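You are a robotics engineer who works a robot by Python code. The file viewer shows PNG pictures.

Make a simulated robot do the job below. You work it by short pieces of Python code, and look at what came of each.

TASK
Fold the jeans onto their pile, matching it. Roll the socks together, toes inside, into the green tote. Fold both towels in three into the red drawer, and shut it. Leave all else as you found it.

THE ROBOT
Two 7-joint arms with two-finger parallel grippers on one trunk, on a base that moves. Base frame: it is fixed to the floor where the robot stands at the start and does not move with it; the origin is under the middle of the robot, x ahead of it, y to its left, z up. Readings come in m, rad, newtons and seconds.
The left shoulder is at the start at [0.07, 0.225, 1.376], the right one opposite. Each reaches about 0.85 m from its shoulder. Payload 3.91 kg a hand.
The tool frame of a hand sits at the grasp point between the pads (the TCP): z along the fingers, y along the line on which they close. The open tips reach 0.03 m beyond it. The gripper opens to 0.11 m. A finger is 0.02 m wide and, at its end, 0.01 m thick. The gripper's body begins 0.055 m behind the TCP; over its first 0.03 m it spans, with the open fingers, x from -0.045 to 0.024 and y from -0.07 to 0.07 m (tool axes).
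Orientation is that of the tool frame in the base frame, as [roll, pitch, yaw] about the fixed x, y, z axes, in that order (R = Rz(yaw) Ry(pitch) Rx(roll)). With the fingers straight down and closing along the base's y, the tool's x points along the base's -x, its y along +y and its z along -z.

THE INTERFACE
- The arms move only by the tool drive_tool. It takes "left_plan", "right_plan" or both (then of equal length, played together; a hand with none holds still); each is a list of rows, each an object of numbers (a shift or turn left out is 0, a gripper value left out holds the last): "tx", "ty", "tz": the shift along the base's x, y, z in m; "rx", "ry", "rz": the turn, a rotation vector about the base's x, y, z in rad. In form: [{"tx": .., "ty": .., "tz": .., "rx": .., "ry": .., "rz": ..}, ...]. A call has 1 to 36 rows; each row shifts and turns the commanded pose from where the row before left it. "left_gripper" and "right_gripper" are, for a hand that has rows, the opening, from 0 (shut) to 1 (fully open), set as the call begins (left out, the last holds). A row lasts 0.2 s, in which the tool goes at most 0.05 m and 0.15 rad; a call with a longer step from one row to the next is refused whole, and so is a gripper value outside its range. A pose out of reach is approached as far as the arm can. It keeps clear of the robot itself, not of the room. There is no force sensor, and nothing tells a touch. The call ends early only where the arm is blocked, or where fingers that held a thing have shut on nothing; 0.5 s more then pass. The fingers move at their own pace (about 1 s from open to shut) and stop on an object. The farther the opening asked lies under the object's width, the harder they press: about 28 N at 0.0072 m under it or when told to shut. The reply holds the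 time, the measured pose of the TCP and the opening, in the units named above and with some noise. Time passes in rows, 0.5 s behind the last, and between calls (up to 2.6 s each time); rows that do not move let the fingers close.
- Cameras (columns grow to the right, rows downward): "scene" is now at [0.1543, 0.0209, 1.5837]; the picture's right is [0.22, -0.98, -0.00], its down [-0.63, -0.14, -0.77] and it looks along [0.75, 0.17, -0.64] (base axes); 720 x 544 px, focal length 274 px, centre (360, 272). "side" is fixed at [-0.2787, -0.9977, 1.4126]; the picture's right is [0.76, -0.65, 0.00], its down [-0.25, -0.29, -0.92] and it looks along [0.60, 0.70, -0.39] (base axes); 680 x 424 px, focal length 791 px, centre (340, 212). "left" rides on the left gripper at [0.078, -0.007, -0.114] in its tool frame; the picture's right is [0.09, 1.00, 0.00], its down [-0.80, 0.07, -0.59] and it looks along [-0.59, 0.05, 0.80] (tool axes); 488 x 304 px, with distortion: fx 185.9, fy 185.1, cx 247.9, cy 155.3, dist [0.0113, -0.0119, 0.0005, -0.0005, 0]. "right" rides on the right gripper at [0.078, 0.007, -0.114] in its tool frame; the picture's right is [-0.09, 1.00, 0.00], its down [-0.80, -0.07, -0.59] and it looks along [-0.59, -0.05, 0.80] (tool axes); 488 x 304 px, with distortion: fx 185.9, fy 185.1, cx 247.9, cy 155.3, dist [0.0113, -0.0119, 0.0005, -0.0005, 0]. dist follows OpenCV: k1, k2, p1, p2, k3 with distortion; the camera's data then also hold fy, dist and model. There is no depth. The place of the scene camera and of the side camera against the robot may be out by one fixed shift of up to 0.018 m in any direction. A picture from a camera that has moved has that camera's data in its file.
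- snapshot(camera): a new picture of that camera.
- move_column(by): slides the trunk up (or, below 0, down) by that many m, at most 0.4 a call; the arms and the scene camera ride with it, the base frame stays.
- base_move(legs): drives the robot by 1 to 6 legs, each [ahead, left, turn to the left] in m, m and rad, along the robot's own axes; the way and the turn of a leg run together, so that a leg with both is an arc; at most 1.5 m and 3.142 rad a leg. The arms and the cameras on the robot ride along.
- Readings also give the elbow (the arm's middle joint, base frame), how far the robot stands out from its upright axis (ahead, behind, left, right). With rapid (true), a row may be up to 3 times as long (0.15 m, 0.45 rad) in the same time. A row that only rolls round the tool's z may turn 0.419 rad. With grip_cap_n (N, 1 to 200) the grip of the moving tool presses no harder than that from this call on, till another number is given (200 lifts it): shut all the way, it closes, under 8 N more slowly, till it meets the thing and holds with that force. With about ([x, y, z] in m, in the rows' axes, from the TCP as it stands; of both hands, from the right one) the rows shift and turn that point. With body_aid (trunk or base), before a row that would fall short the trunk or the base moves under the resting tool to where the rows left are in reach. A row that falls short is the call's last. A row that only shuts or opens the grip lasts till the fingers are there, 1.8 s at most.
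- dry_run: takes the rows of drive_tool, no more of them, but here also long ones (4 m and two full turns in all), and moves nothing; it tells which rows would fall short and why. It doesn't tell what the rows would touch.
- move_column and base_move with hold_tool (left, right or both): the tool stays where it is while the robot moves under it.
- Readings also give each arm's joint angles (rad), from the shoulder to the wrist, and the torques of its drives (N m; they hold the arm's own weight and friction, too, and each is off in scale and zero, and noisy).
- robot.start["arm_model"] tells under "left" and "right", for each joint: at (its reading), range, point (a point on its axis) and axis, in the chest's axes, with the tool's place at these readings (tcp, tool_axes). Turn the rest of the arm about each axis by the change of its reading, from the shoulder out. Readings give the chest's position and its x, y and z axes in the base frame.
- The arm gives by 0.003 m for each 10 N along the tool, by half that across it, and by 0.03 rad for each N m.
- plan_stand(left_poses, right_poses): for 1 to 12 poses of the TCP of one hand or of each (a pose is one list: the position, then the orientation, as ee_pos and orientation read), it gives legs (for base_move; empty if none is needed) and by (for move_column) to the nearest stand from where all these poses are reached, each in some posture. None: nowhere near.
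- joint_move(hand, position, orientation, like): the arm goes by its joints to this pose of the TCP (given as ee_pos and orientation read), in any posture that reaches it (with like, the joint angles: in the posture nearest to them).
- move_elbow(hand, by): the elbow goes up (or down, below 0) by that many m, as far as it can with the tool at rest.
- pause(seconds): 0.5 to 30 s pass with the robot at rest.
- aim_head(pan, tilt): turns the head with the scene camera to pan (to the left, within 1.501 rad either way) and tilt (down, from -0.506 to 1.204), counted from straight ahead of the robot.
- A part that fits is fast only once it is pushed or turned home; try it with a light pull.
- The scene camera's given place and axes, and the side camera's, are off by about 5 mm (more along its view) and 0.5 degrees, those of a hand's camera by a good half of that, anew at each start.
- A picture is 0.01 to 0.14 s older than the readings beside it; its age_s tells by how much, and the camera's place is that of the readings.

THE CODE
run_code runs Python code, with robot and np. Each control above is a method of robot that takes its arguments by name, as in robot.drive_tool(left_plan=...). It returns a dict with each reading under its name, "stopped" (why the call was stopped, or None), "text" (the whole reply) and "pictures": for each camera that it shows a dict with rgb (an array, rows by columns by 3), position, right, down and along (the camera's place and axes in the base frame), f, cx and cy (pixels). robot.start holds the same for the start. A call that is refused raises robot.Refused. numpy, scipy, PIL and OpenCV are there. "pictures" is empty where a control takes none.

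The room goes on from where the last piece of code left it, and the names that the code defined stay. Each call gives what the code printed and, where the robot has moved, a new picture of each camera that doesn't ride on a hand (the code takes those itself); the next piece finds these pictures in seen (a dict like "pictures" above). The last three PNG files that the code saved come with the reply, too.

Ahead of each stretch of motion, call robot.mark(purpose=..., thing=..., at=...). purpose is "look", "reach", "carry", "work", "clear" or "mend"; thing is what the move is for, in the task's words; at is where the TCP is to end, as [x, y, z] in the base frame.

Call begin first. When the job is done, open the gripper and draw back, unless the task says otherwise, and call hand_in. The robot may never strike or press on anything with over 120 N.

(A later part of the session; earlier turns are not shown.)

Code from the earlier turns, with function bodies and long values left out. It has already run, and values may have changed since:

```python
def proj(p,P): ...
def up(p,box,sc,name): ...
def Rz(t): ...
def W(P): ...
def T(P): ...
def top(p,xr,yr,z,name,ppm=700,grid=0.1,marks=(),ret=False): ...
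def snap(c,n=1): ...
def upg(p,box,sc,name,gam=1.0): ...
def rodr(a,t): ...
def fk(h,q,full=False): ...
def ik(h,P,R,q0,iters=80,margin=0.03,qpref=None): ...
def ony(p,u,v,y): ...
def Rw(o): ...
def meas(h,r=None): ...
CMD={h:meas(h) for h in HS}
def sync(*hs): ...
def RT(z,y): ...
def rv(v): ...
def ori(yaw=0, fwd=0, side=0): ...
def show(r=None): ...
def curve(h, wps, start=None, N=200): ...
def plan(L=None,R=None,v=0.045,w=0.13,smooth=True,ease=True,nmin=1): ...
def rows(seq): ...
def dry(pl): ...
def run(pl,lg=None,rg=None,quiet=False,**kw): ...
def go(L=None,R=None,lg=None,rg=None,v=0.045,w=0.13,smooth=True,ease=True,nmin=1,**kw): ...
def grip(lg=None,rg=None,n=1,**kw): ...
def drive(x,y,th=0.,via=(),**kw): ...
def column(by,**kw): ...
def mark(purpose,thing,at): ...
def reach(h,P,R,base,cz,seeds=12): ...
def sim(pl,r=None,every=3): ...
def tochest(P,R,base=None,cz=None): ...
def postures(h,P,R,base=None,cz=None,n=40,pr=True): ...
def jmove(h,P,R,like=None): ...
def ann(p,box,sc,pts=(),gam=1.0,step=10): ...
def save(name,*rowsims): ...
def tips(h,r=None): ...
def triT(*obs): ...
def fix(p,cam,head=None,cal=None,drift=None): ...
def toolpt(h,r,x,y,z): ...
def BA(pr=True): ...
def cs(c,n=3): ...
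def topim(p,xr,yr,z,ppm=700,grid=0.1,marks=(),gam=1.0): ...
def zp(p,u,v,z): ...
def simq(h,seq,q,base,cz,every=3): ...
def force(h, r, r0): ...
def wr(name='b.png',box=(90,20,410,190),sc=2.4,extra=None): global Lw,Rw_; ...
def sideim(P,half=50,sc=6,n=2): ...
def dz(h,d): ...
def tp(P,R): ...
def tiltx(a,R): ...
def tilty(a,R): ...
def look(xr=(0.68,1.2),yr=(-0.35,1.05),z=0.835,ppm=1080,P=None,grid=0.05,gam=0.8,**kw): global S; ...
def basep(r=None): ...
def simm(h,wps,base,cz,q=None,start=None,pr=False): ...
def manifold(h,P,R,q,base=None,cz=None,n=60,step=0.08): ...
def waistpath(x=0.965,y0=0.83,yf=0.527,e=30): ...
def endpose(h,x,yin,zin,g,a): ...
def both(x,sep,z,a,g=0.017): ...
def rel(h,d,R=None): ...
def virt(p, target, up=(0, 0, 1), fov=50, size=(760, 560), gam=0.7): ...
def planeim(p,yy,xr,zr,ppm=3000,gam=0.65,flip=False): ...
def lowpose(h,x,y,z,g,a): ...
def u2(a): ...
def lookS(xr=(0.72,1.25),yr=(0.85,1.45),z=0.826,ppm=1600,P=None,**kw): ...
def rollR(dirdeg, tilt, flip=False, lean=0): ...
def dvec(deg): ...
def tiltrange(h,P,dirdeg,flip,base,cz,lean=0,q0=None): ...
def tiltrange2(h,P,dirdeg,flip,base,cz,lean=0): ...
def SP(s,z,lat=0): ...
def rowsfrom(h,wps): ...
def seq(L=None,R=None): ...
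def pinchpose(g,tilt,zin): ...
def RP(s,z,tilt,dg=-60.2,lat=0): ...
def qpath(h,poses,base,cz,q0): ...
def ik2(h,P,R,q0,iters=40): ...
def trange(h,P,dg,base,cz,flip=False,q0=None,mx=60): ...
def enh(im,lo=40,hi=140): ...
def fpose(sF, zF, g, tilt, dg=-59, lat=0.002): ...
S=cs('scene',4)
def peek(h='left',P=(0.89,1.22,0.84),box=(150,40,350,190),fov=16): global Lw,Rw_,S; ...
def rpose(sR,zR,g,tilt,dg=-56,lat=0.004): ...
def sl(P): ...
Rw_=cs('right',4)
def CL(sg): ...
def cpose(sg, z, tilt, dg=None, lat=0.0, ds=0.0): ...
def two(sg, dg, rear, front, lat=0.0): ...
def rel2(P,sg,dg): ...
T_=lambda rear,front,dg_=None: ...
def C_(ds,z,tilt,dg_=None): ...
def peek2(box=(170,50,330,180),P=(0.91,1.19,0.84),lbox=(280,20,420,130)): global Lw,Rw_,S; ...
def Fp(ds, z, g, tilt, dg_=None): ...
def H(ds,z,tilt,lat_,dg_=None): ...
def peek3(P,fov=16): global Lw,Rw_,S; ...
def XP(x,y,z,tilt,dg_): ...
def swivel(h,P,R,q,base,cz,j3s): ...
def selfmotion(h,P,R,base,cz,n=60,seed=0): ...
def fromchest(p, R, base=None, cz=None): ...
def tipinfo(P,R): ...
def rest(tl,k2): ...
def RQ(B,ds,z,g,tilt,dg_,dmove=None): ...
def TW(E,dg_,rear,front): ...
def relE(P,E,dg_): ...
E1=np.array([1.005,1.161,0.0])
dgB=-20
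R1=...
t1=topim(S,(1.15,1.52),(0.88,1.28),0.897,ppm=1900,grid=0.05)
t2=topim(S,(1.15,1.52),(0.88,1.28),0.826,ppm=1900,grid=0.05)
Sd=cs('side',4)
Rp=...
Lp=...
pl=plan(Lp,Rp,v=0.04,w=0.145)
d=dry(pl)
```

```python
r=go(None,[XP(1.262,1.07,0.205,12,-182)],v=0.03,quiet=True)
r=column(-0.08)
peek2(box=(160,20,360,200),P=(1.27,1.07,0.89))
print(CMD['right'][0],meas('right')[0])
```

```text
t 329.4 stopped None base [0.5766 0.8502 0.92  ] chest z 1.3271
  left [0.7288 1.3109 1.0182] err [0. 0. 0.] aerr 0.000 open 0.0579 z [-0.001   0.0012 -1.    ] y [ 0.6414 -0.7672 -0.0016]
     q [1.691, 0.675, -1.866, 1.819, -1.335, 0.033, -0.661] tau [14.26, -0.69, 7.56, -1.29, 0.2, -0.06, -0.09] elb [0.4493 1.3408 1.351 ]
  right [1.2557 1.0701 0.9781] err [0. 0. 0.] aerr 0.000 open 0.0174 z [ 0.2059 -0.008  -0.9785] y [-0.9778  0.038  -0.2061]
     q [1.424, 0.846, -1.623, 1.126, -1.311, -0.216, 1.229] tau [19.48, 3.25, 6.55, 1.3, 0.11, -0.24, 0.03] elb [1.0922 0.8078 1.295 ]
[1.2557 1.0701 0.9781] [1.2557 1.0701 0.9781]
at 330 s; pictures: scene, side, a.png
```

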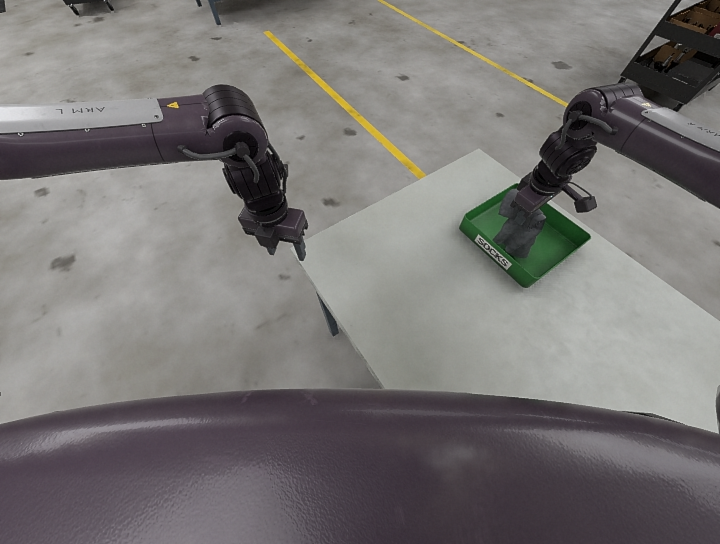

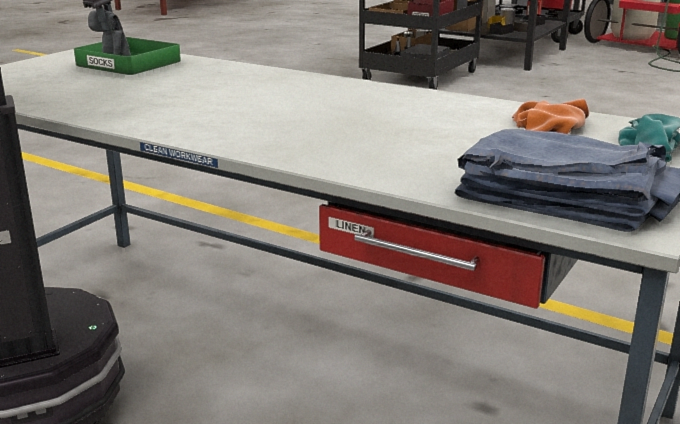

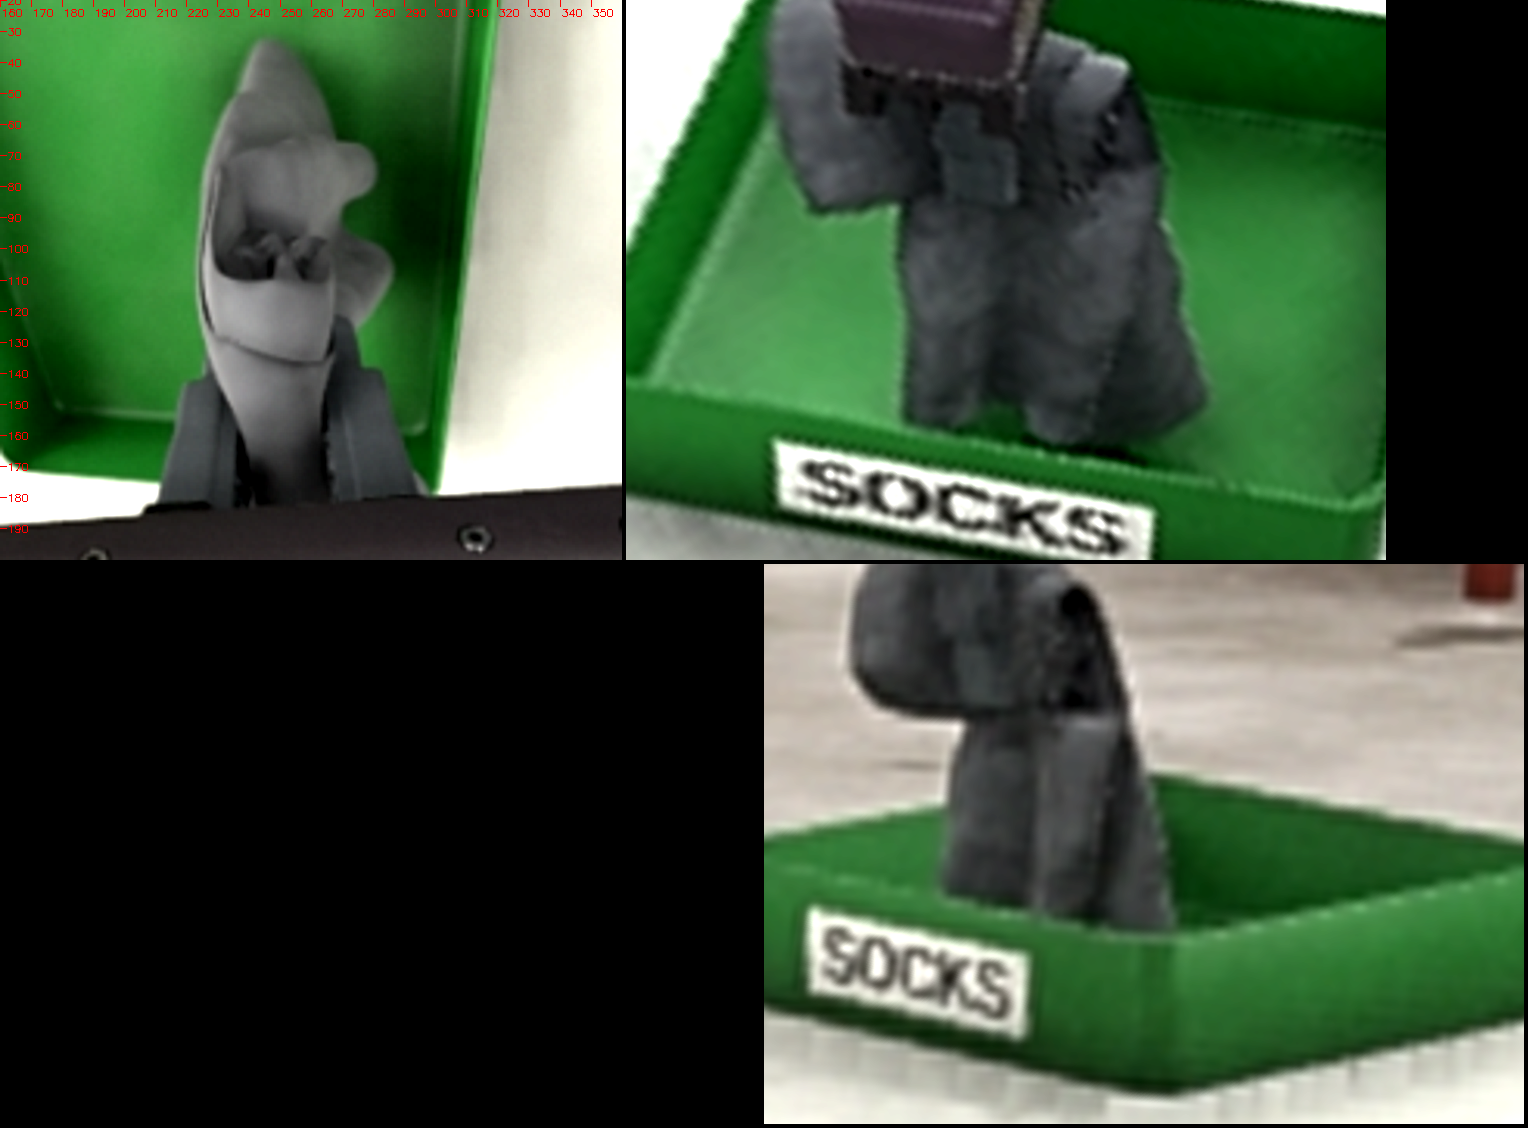

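```python
for k in (0,0.01,0.02):
    Rp=[XP(1.271,1.068,0.116,8,-182),XP(1.297,1.062,0.097,8,-182),XP(1.326-k/2,1.056,0.067,13,-182),XP(1.346-k,1.052,0.038,19,-182),XP(1.342-k,1.05,0.022,25,-182)]
    pl=plan(None,Rp,v=0.018,w=0.1); d=dry(pl)
    if 'every row' in d['text']: r=run(pl); print(k); break
peek2(box=(160,20,360,200),P=(1.31,1.05,0.86))
```

```text
DRY 10 rows: every row is in reach
t 332.6 stopped None base [0.5767 0.8502 0.92  ] chest z 1.3271
  left [0.729  1.3111 1.0174] err [ 0.1869  0.2551 -0.8   ] aerr 0.002 open 0.0579 z [-0.0026 -0.0001 -1.    ] y [ 0.6414 -0.7672 -0.0016]
     q [1.689, 0.675, -1.866, 1.817, -1.333, 0.033, -0.663] tau [14.37, -1.06, 7.84, -0.81, 0.09, 0.05, -0.04] elb [0.4493 1.3408 1.351 ]
  right [1.3288 1.0506 0.8705] err [-0.517   0.1884 -0.6892] aerr 0.002 open 0.0172 z [ 0.4226 -0.0139 -0.9062] y [-0.9057  0.0297 -0.4229]
     q [1.222, 0.728, -1.723, 0.808, -0.892, -0.312, 1.042] tau [20.4, 4.07, 4.6, -0.03, 0.17, -0.24, -0.08] elb [1.077  0.8327 1.2429]
0
at 334 s; pictures: scene, side, a.png
```

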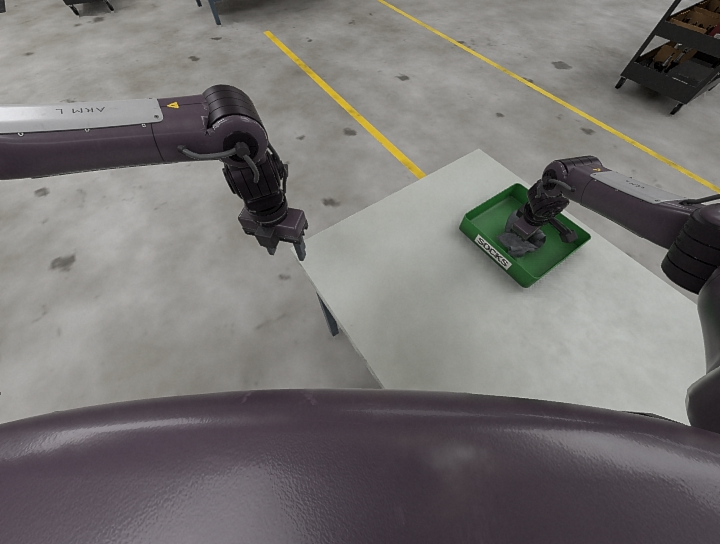

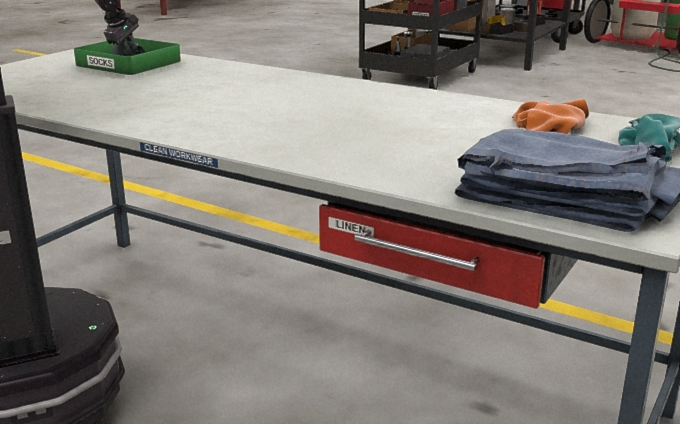

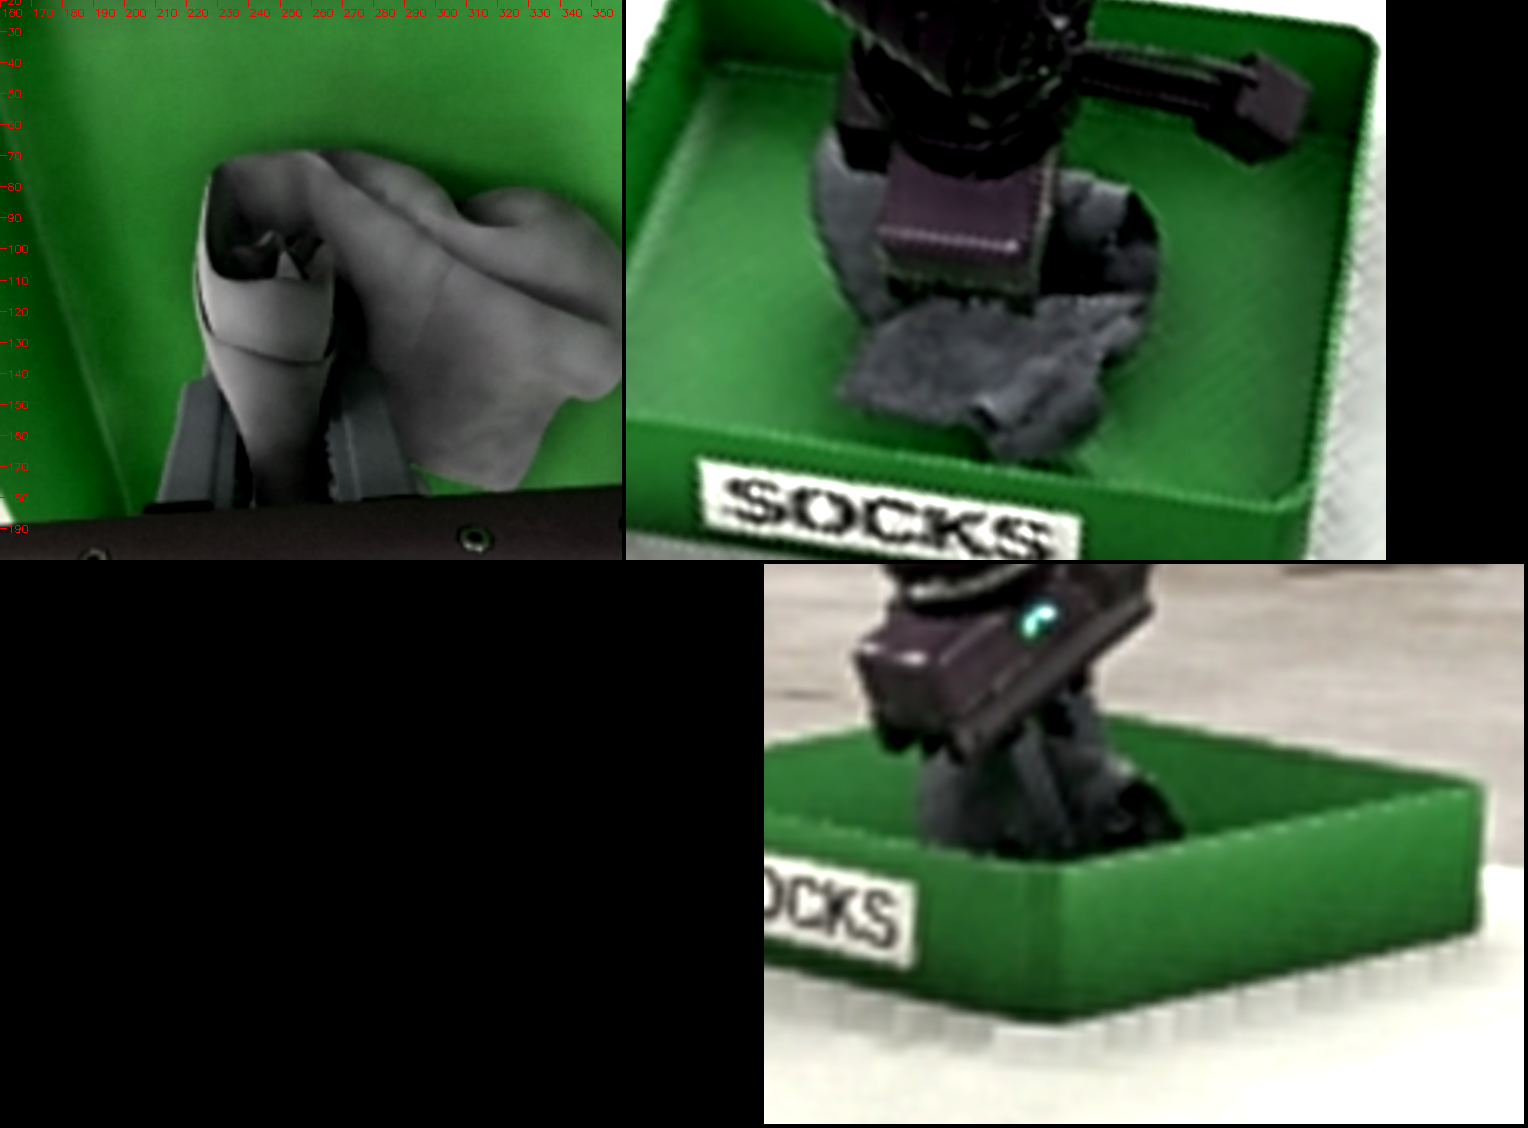

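```python
B2=np.array([1.342,1.05,0.0])
R4=[RQ(B2,-0.006,0.028,0.024,22,-182),RQ(B2,-0.004,0.036,0.044,18,-182),RQ(B2,0.004,0.046,0.060,14,-182),RQ(B2,0.018,0.050,0.062,10,-182),RQ(B2,0.033,0.048,0.062,6,-182),RQ(B2,0.043,0.043,0.062,3,-182),RQ(B2,0.043,0.06,0.062,3,-182),RQ(B2,0.035,0.09,0.062,4,-182)]
pl=seq(None,R4); d=dry(pl)
if 'every row' in d['text']: r=run(pl,rg=0.062)
peek2(box=(150,10,370,190),P=(1.31,1.05,0.85))
```

```text
DRY 8 rows: every row is in reach
t 339.0 stopped None base [0.5765 0.8498 0.92  ] chest z 1.3271
  left [0.7288 1.3109 1.0176] err [ 0.   0.  -0.6] aerr 0.002 open 0.0579 z [-0.0026 -0.0001 -1.    ] y [ 0.6414 -0.7672 -0.0016]
     q [1.689, 0.675, -1.866, 1.817, -1.333, 0.033, -0.663] tau [14.59, -1.08, 7.59, -1.33, 0.11, 0.09, -0.14] elb [0.4493 1.3408 1.351 ]
  right [1.2739 1.0523 0.9394] err [-0.1311 -0.0774 -0.3645] aerr 0.005 open 0.0623 z [ 0.0695 -0.0021 -0.9976] y [-0.9971  0.0297 -0.0695]
     q [1.339, 0.775, -1.583, 0.838, -1.29, -0.068, 1.012] tau [20.89, 3.35, 4.57, 0.73, -0.14, -0.05, -0.15] elb [1.0856 0.8267 1.275 ]
at 340 s; pictures: scene, side, a.png
```

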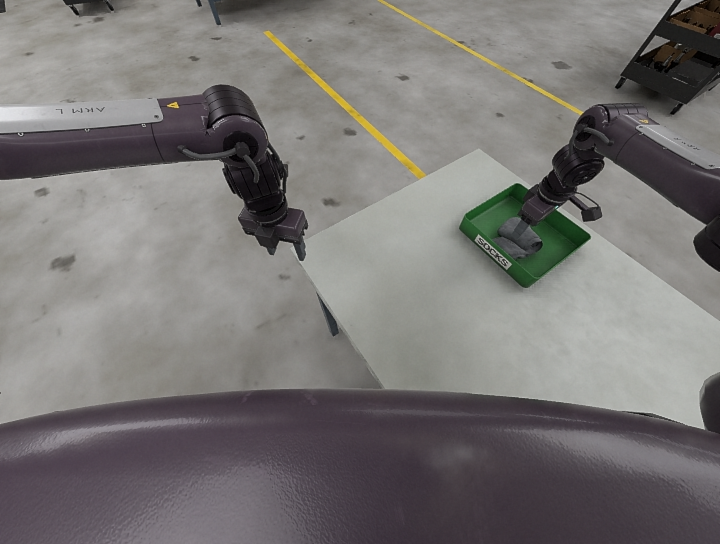

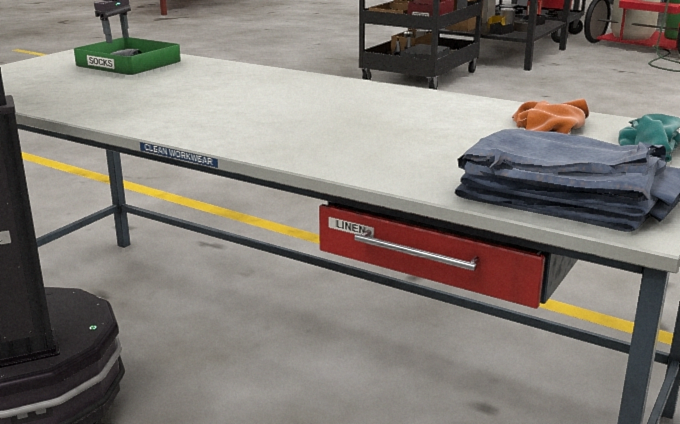

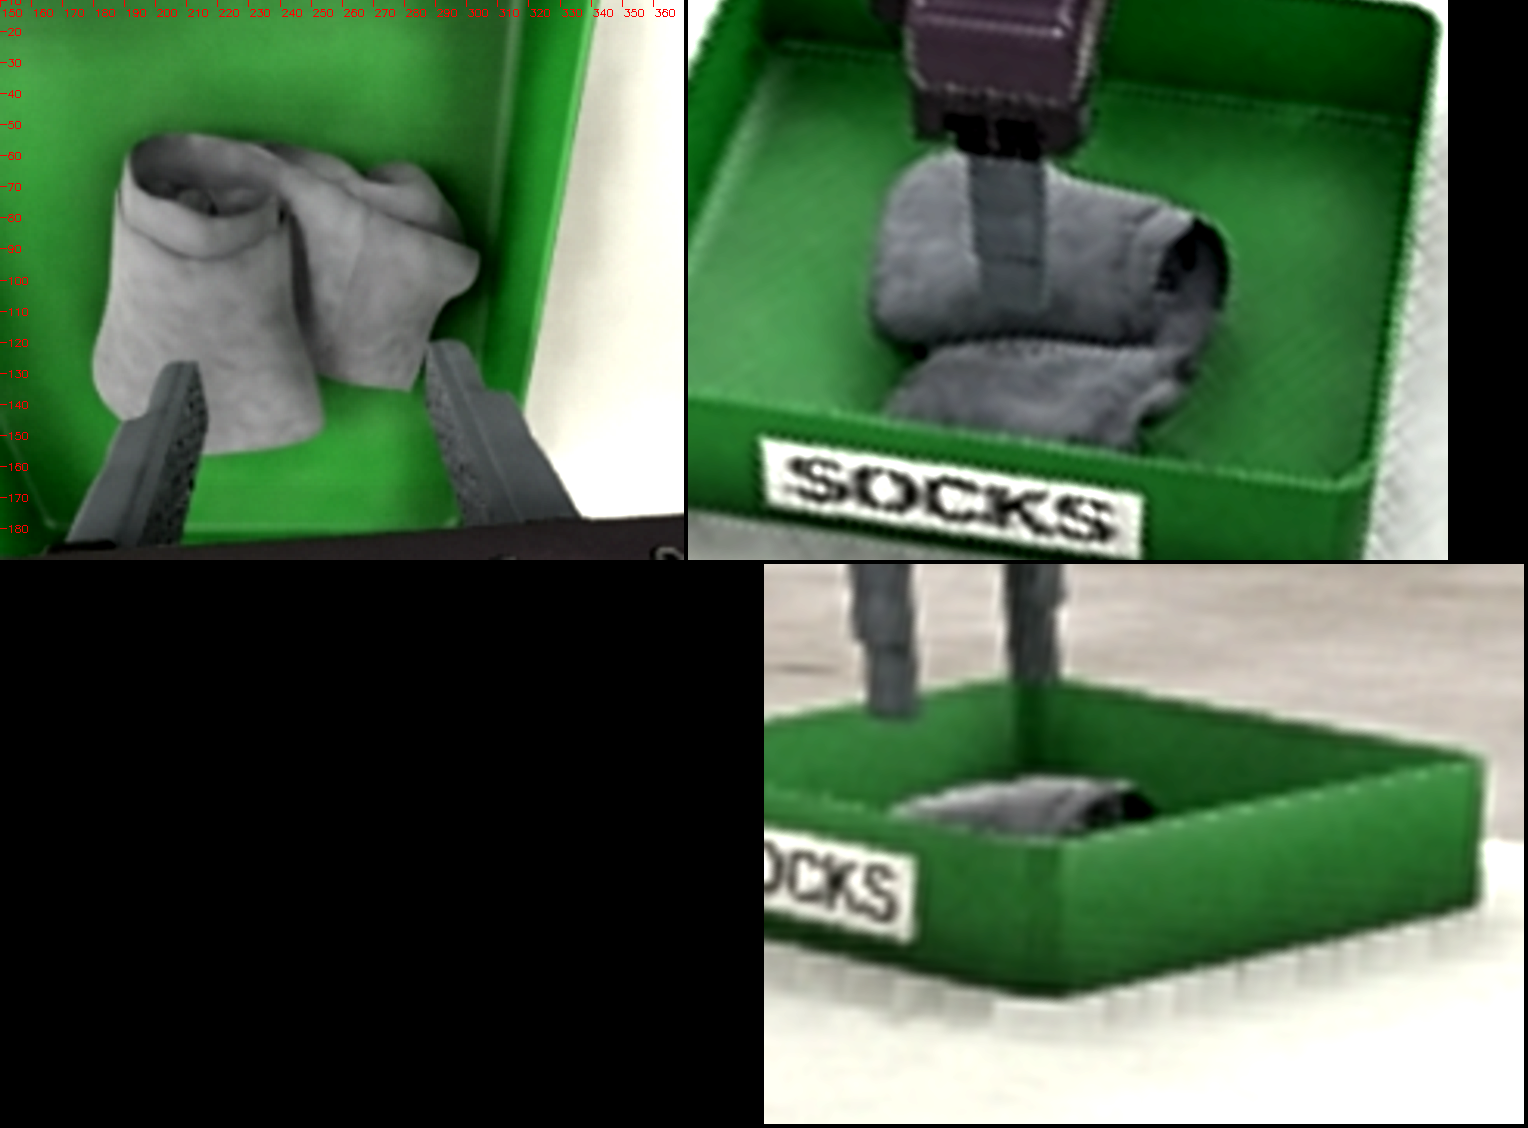

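```python
t1=topim(S,(1.18,1.46),(0.93,1.22),0.845,ppm=2500,grid=0.05)
t2=topim(Rw_,(1.18,1.46),(0.93,1.22),0.845,ppm=2500,grid=0.05)
save('a.png',[enh(t1,10,190),enh(t2,10,190)])
for u,v in [(186,100),(181,130),(243,100),(254,145),(215,54),(215,156),(303,97),(282,134),(306,97)]:
    print((u,v),[np.round(zp(Rw_,u,v,z),3) for z in (0.828,0.845,0.865)])
```

```text
(186, 100) [array([1.363, 1.045, 0.828]), array([1.355, 1.039, 0.845]), array([1.346, 1.033, 0.865])]
(181, 130) [array([1.384, 1.086, 0.828]), array([1.375, 1.078, 0.845]), array([1.364, 1.067, 0.865])]
(243, 100) [array([1.291, 1.052, 0.828]), array([1.289, 1.045, 0.845]), array([1.286, 1.038, 0.865])]
(254, 145) [array([1.285, 1.119, 0.828]), array([1.283, 1.108, 0.845]), array([1.28 , 1.095, 0.865])]
(215, 54) [array([1.315, 0.998, 0.828]), array([1.311, 0.996, 0.845]), array([1.306, 0.994, 0.865])]
(215, 156) [array([1.346, 1.135, 0.828]), array([1.34 , 1.122, 0.845]), array([1.332, 1.108, 0.865])]
(303, 97) [array([1.219, 1.055, 0.828]), array([1.222, 1.048, 0.845]), array([1.226, 1.041, 0.865])]
(282, 134) [array([1.245, 1.104, 0.828]), array([1.246, 1.094, 0.845]), array([1.247, 1.082, 0.865])]
(306, 97) [array([1.216, 1.055, 0.828]), array([1.219, 1.049, 0.845]), array([1.223, 1.041, 0.865])]
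at 340 s; pictures: a.png
```

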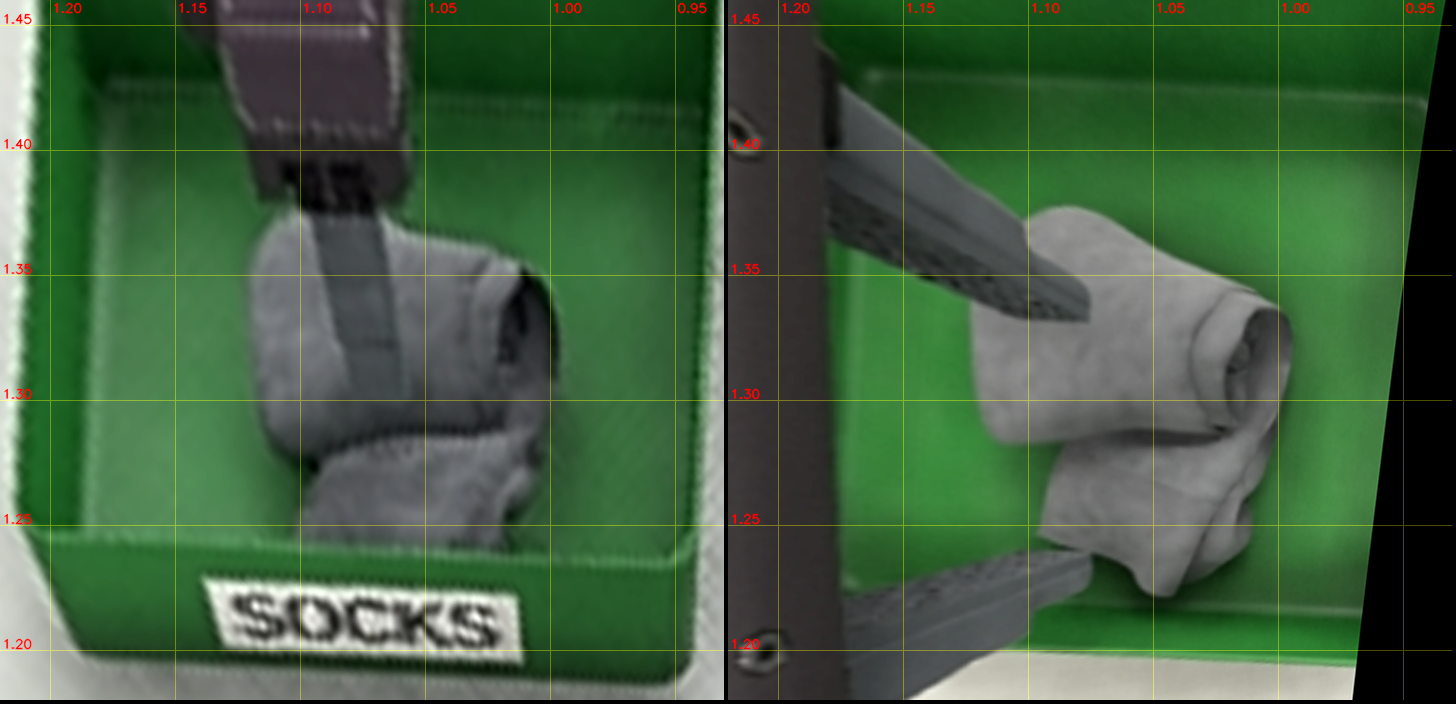

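```python
E2=np.array([1.366,1.062,0.0]); dgC=-194
mark('mend','socks (turn the roll onto the cuffs)',(1.35,1.06,0.87))
Rp=[TW(E2,dgC,(0.02,0.135),(0.065,0.129)),TW(E2,dgC,(-0.011,0.165),(0.034,0.159))]
pl=plan(None,Rp,v=0.035,w=0.1); d=dry(pl)
if 'every row' in d['text']:
    r=run(pl,rg=0.046,quiet=True)
    r=column(-0.11)
    d=dry(plan(None,[TW(E2,dgC,(-0.012,0.018),(0.034,0.015))],v=0.014))
peek2(box=(150,30,350,190),P=(1.32,1.05,0.85))
```

```text
DRY 5 rows: every row is in reach
t 344.0 stopped None base [0.5762 0.8501 0.92  ] chest z 1.2166
  left [0.7288 1.311  0.9081] err [0. 0. 0.] aerr 0.000 open 0.0579 z [-0.001   0.0012 -1.    ] y [ 0.6414 -0.7672 -0.0016]
     q [1.693, 0.675, -1.866, 1.817, -1.335, 0.035, -0.661] tau [14.4, -0.66, 7.62, -1.22, 0.23, -0.04, -0.1] elb [0.4493 1.3408 1.241 ]
  right [1.3529 1.0678 0.9039] err [0. 0. 0.] aerr 0.000 open 0.0473 z [ 0.1259 -0.0332 -0.9915] y [-0.9625  0.2381 -0.1302]
     q [1.543, 0.389, -2.51, 0.257, -1.126, 0.768, 1.276] tau [22.97, 1.8, -0.57, -4.85, -0.03, -0.04, -0.03] elb [1.0484 0.9301 1.193 ]
DRY 4 rows: right hand would fall short: row 2, 3 (row 2: joint 3 at its end (1 is at the shoulder); short by 0.009 m and 0.017 rad; another posture of the arm reaches the last pose; with body_aid the robot looks for a place from which the rows are in reach)
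at 344 s; pictures: scene, side, a.png
```

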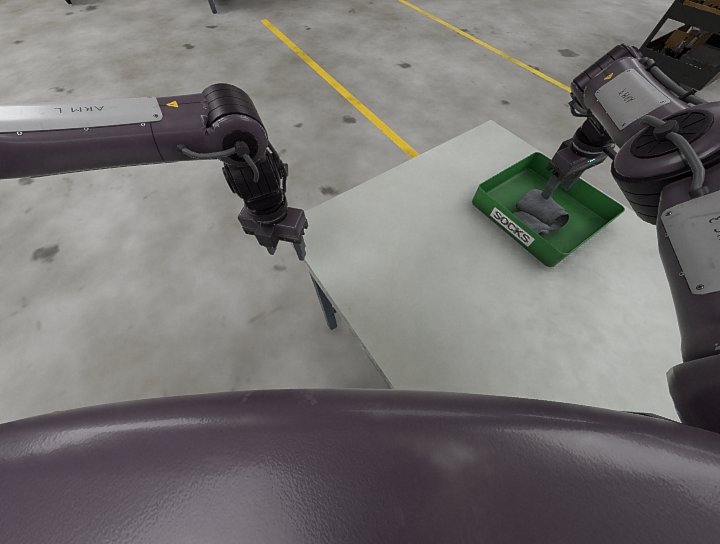

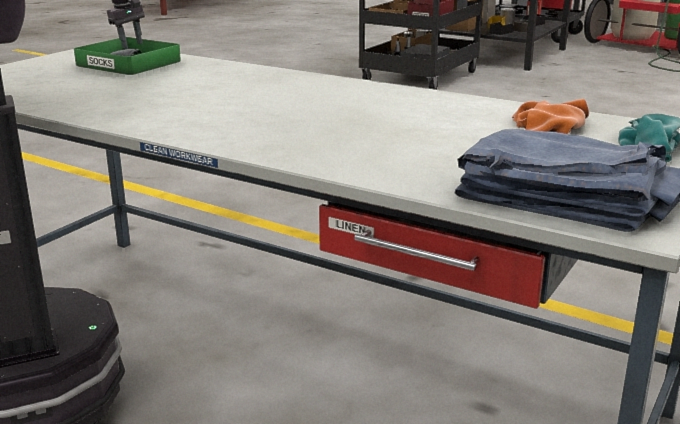

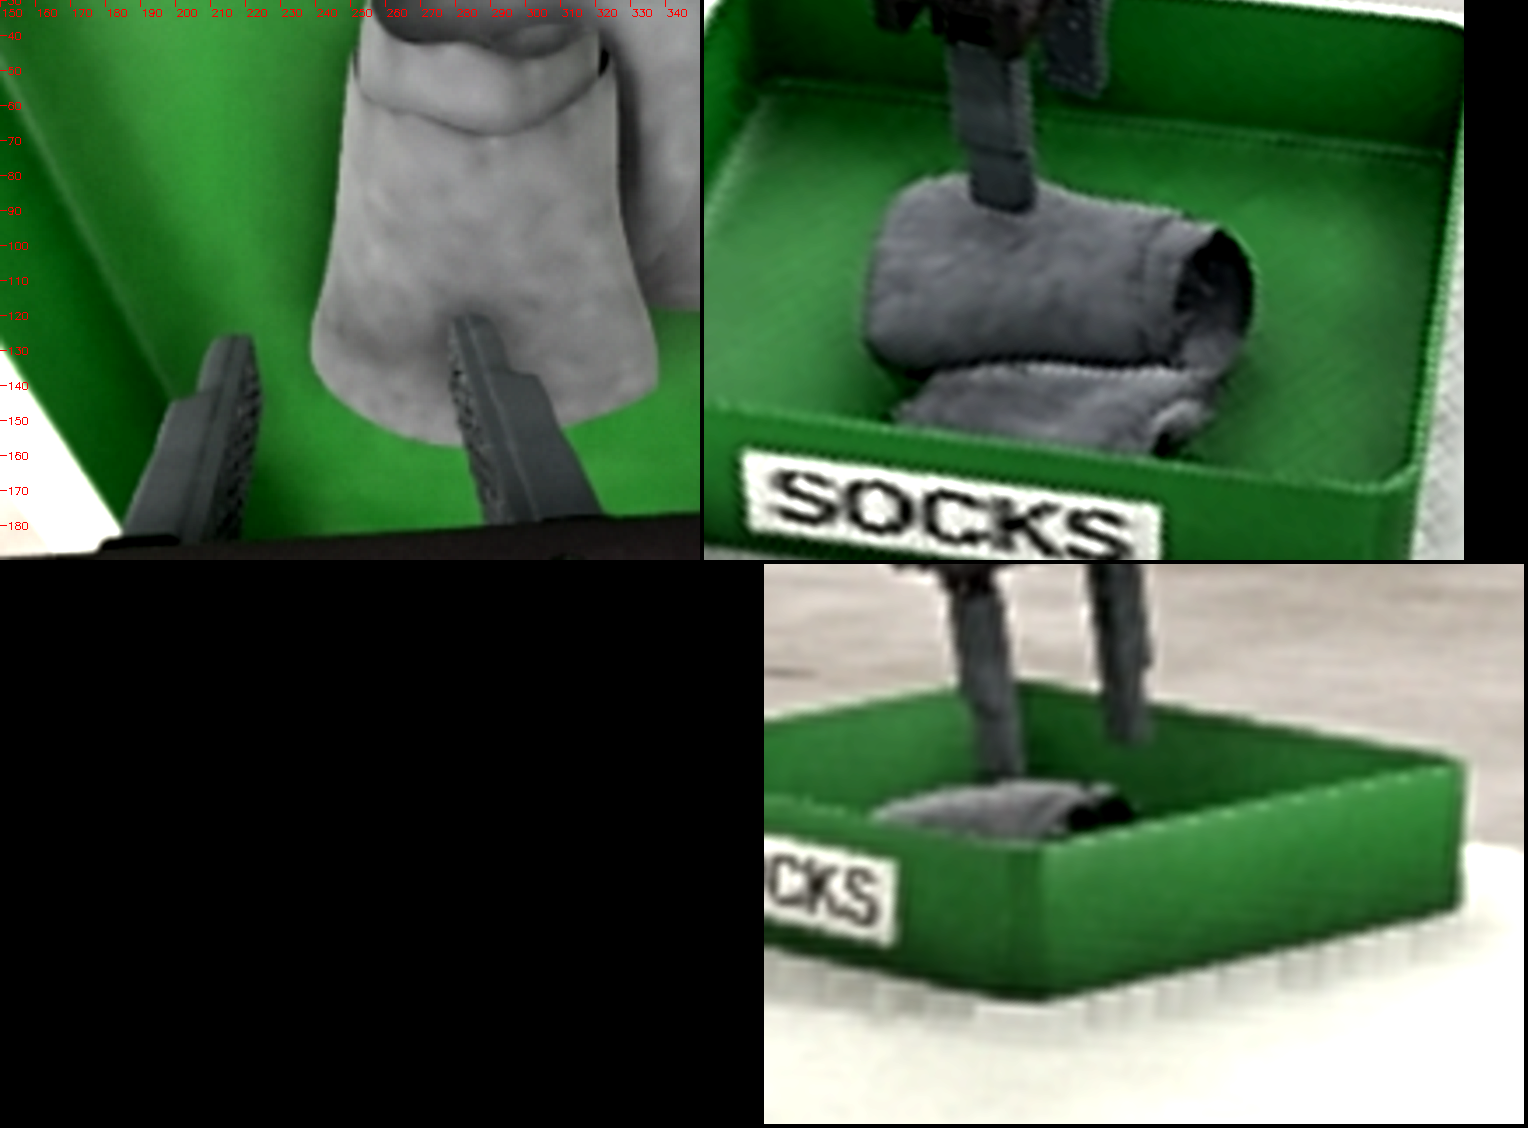

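```python
E2=np.array([1.361,1.054,0.0])
pl=plan(None,[TW(E2,dgC,(-0.011,0.040),(0.035,0.035)),TW(E2,dgC,(-0.011,0.019),(0.035,0.016))],v=0.014); d=dry(pl)
if 'every row' in d['text']:
    r=run(pl,quiet=True)
    R2=[TW(E2,dgC,(-0.009,0.019),(0.035,0.016)),TW(E2,dgC,(-0.001,0.019),(0.035,0.016)),TW(E2,dgC,(0.009,0.019),(0.035,0.017)),TW(E2,dgC,(0.018,0.019),(0.035,0.018)),TW(E2,dgC,(0.022,0.020),(0.035,0.019))]
    r=run(seq(None,R2),rg=0.0,grip_cap_n=20)
peek2(box=(150,30,350,190),P=(1.32,1.05,0.85))
```

```text
DRY 4 rows: every row is in reach
t 347.4 stopped None base [0.5756 0.85   0.9201] chest z 1.2166
  left [0.7286 1.3115 0.9074] err [-0.1634  0.4726 -0.7   ] aerr 0.002 open 0.0579 z [-0.0026 -0.0001 -1.    ] y [ 0.6414 -0.7672 -0.0016]
     q [1.691, 0.674, -1.868, 1.813, -1.333, 0.035, -0.665] tau [14.67, -0.45, 7.95, -0.94, 0.09, 0.05, -0.03] elb [0.4493 1.3408 1.241 ]
  right [1.3305 1.061  0.872 ] err [-0.6465 -0.4292  0.5884] aerr 0.003 open 0.0077 z [ 0.0738 -0.0162 -0.9971] y [-0.9679  0.2399 -0.0755]
     q [1.555, 0.499, -2.311, 0.447, -1.141, 0.581, 1.271] tau [19.52, 1.32, 0.6, -2.96, -0.14, -0.06, -0.12] elb [1.0633 0.9043 1.199 ]
at 348 s; pictures: scene, side, a.png
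```

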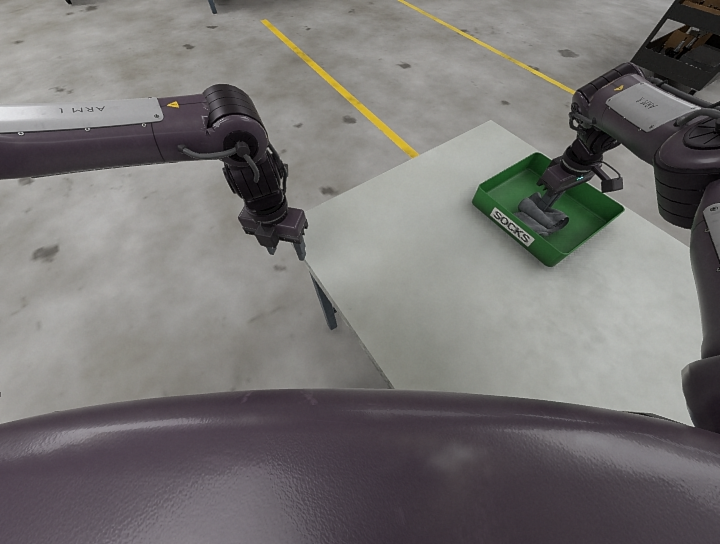

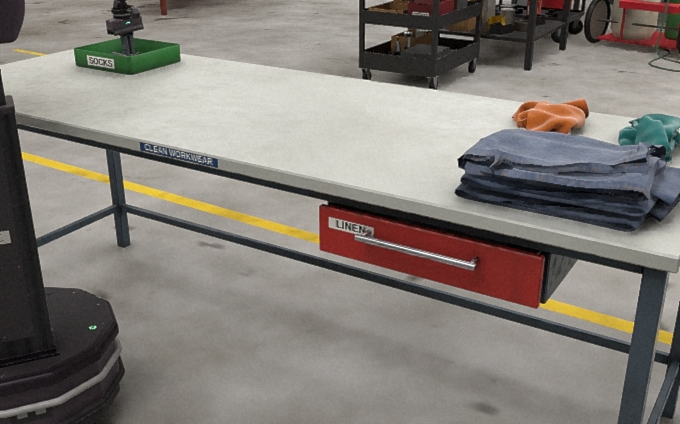

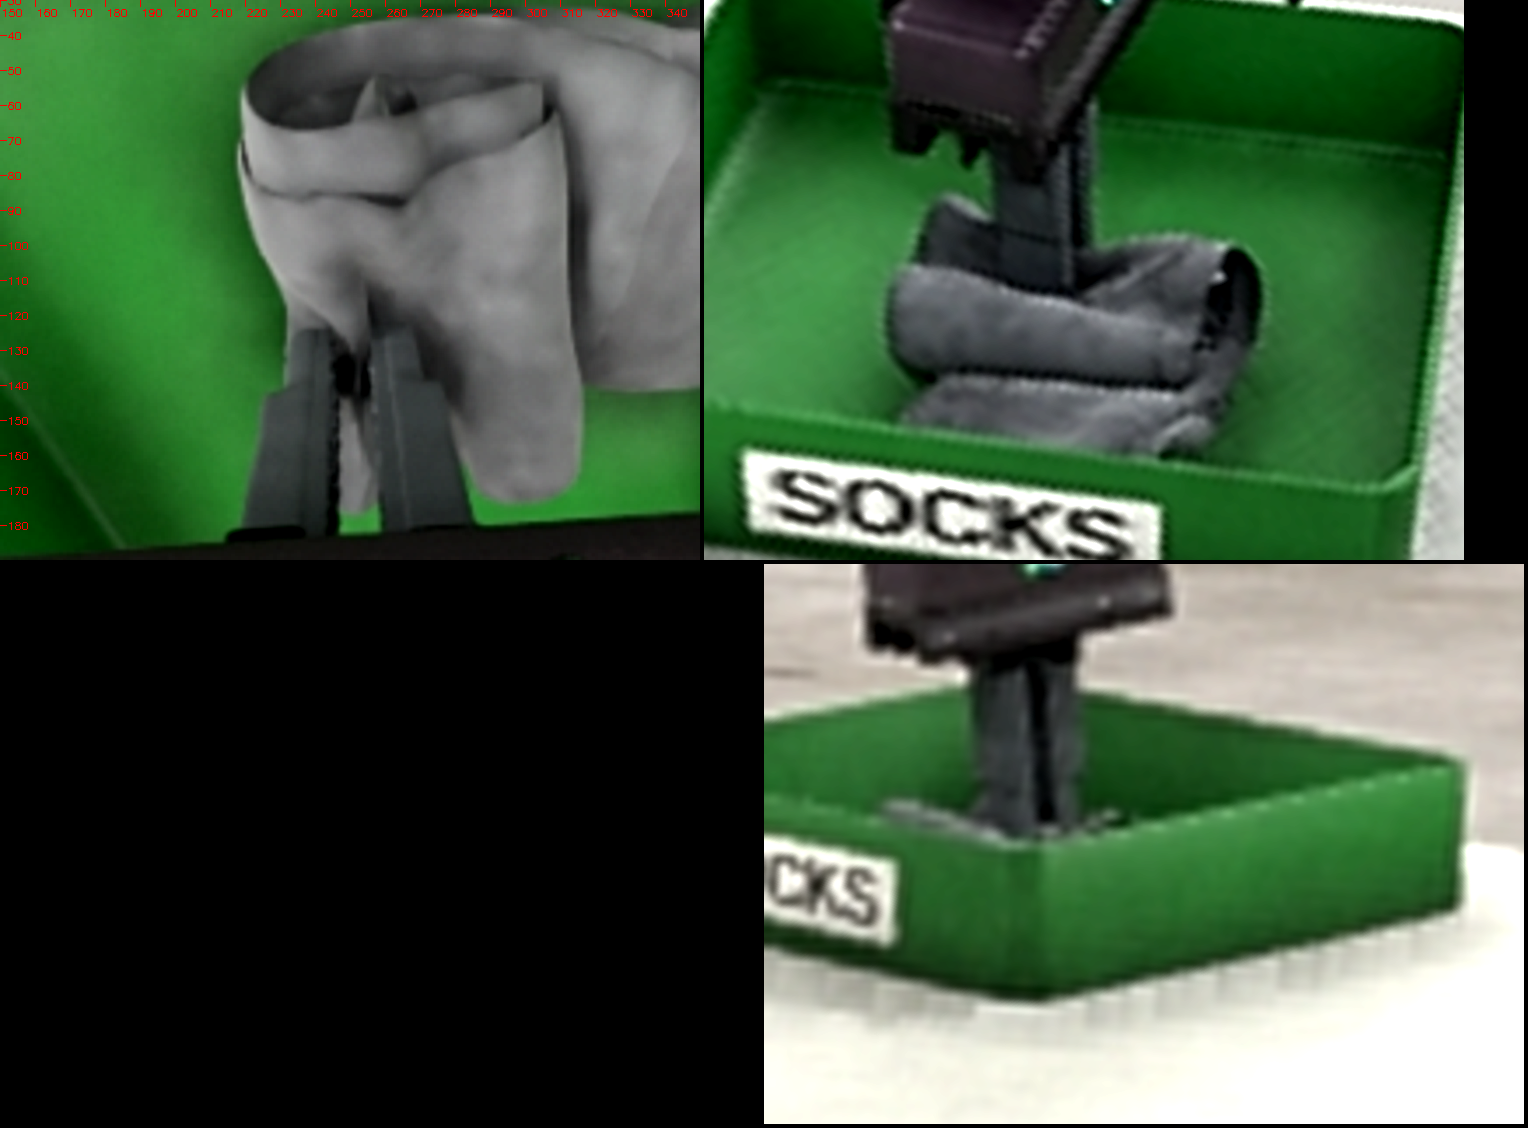

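```python
R3=[XP(1.337,1.060,0.045,10,-192),XP(1.328,1.058,0.072,16,-188),XP(1.298,1.055,0.072,19,-183),XP(1.267,1.052,0.040,20,-179)]
pl=plan(None,R3,v=0.02,w=0.12); d=dry(pl)
if 'every row' in d['text']: r=run(pl,grip_cap_n=14)
peek2(box=(130,20,350,190),P=(1.30,1.05,0.85))
```

```text
DRY 9 rows: every row is in reach
t 349.9 stopped None base [0.5759 0.8497 0.92  ] chest z 1.2172
  left [0.7289 1.3114 0.9073] err [ 0.1223  0.3809 -0.8   ] aerr 0.002 open 0.0579 z [-0.0026 -0.0001 -1.    ] y [ 0.6414 -0.7672 -0.0016]
     q [1.689, 0.674, -1.868, 1.812, -1.332, 0.033, -0.665] tau [14.71, -0.68, 7.78, -0.87, 0.12, 0.09, -0.02] elb [0.4493 1.3408 1.241 ]
  right [1.254  1.0496 0.8896] err [-2.7102 -2.1808 -0.5908] aerr 0.004 open 0.0075 z [ 0.3406  0.0067 -0.9402] y [-0.9401 -0.0126 -0.3406]
     q [1.758, 0.915, -2.114, 1.412, -1.136, -0.173, 1.403] tau [17.24, -0.12, 6.07, -0.19, 0.05, -0.24, -0.16] elb [1.0946 0.786  1.244 ]
at 350 s; pictures: scene, side, a.png
```

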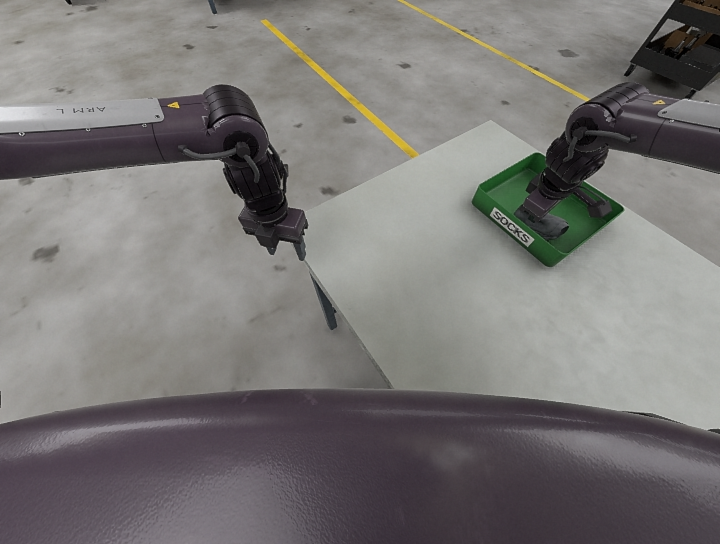

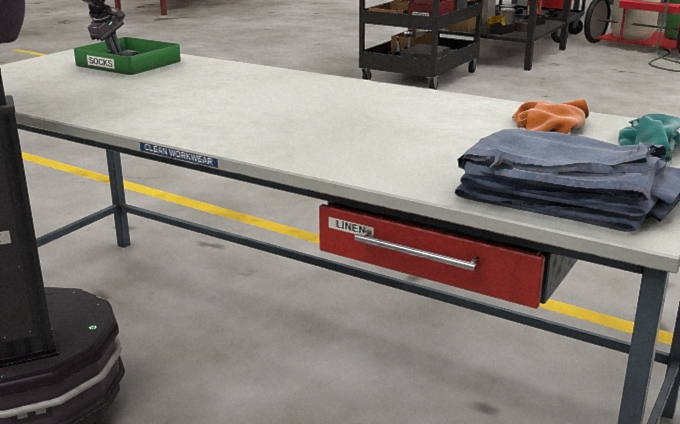

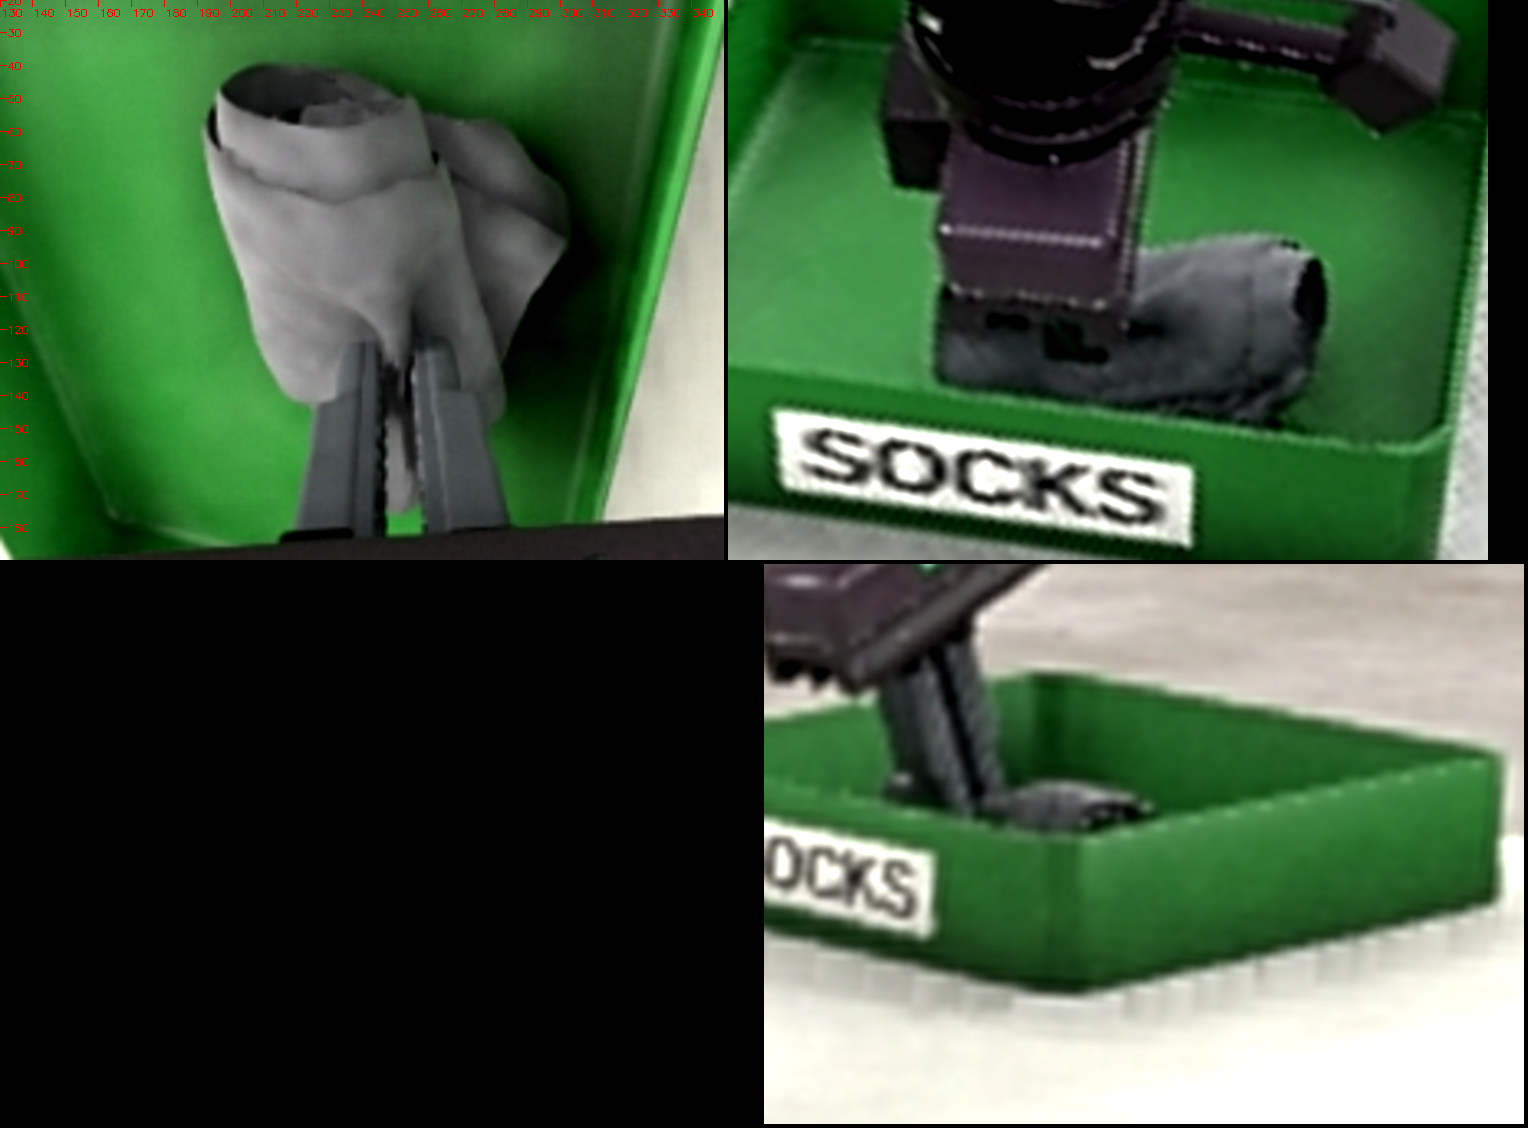

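```python
r=go(None,[XP(1.258,1.048,0.034,12,-187),XP(1.254,1.046,0.028,5,-193)],v=0.012,w=0.1,quiet=True)
mark('clear','socks',(1.26,1.045,1.0))
R4=[XP(1.254,1.046,0.028,3,-193),XP(1.254,1.046,0.030,1,-193),XP(1.254,1.046,0.042,0,-193),XP(1.255,1.046,0.07,0,-192),XP(1.258,1.046,0.105,0,-190)]
pl=seq(None,R4); d=dry(pl)
if 'every row' in d['text']: r=run(pl,rg=0.024)
peek2(box=(130,20,350,190),P=(1.30,1.05,0.85))
```

```text
DRY 5 rows: every row is in reach
t 352.9 stopped None base [0.5758 0.8497 0.9201] chest z 1.2164
  left [0.7287 1.3113 0.9073] err [-0.0987  0.3468 -0.8   ] aerr 0.002 open 0.0579 z [-0.0026 -0.0001 -1.    ] y [ 0.6414 -0.7672 -0.0016]
     q [1.691, 0.674, -1.868, 1.813, -1.333, 0.035, -0.665] tau [14.93, -0.84, 7.96, -1.4, 0.05, 0.15, -0.09] elb [0.4493 1.3408 1.24  ]
  right [1.2556 1.0436 0.9565] err [-2.4471 -2.4149 -0.5   ] aerr 0.003 open 0.0242 z [ 0.0019  0.0017 -1.    ] y [-0.9851  0.172  -0.0016]
     q [1.874, 0.84, -2.124, 1.126, -1.356, 0.316, 1.358] tau [19.83, -2.12, 5.83, -1.36, -0.1, 0.16, -0.11] elb [1.09   0.8043 1.27  ]
at 354 s; pictures: scene, side, a.png
```

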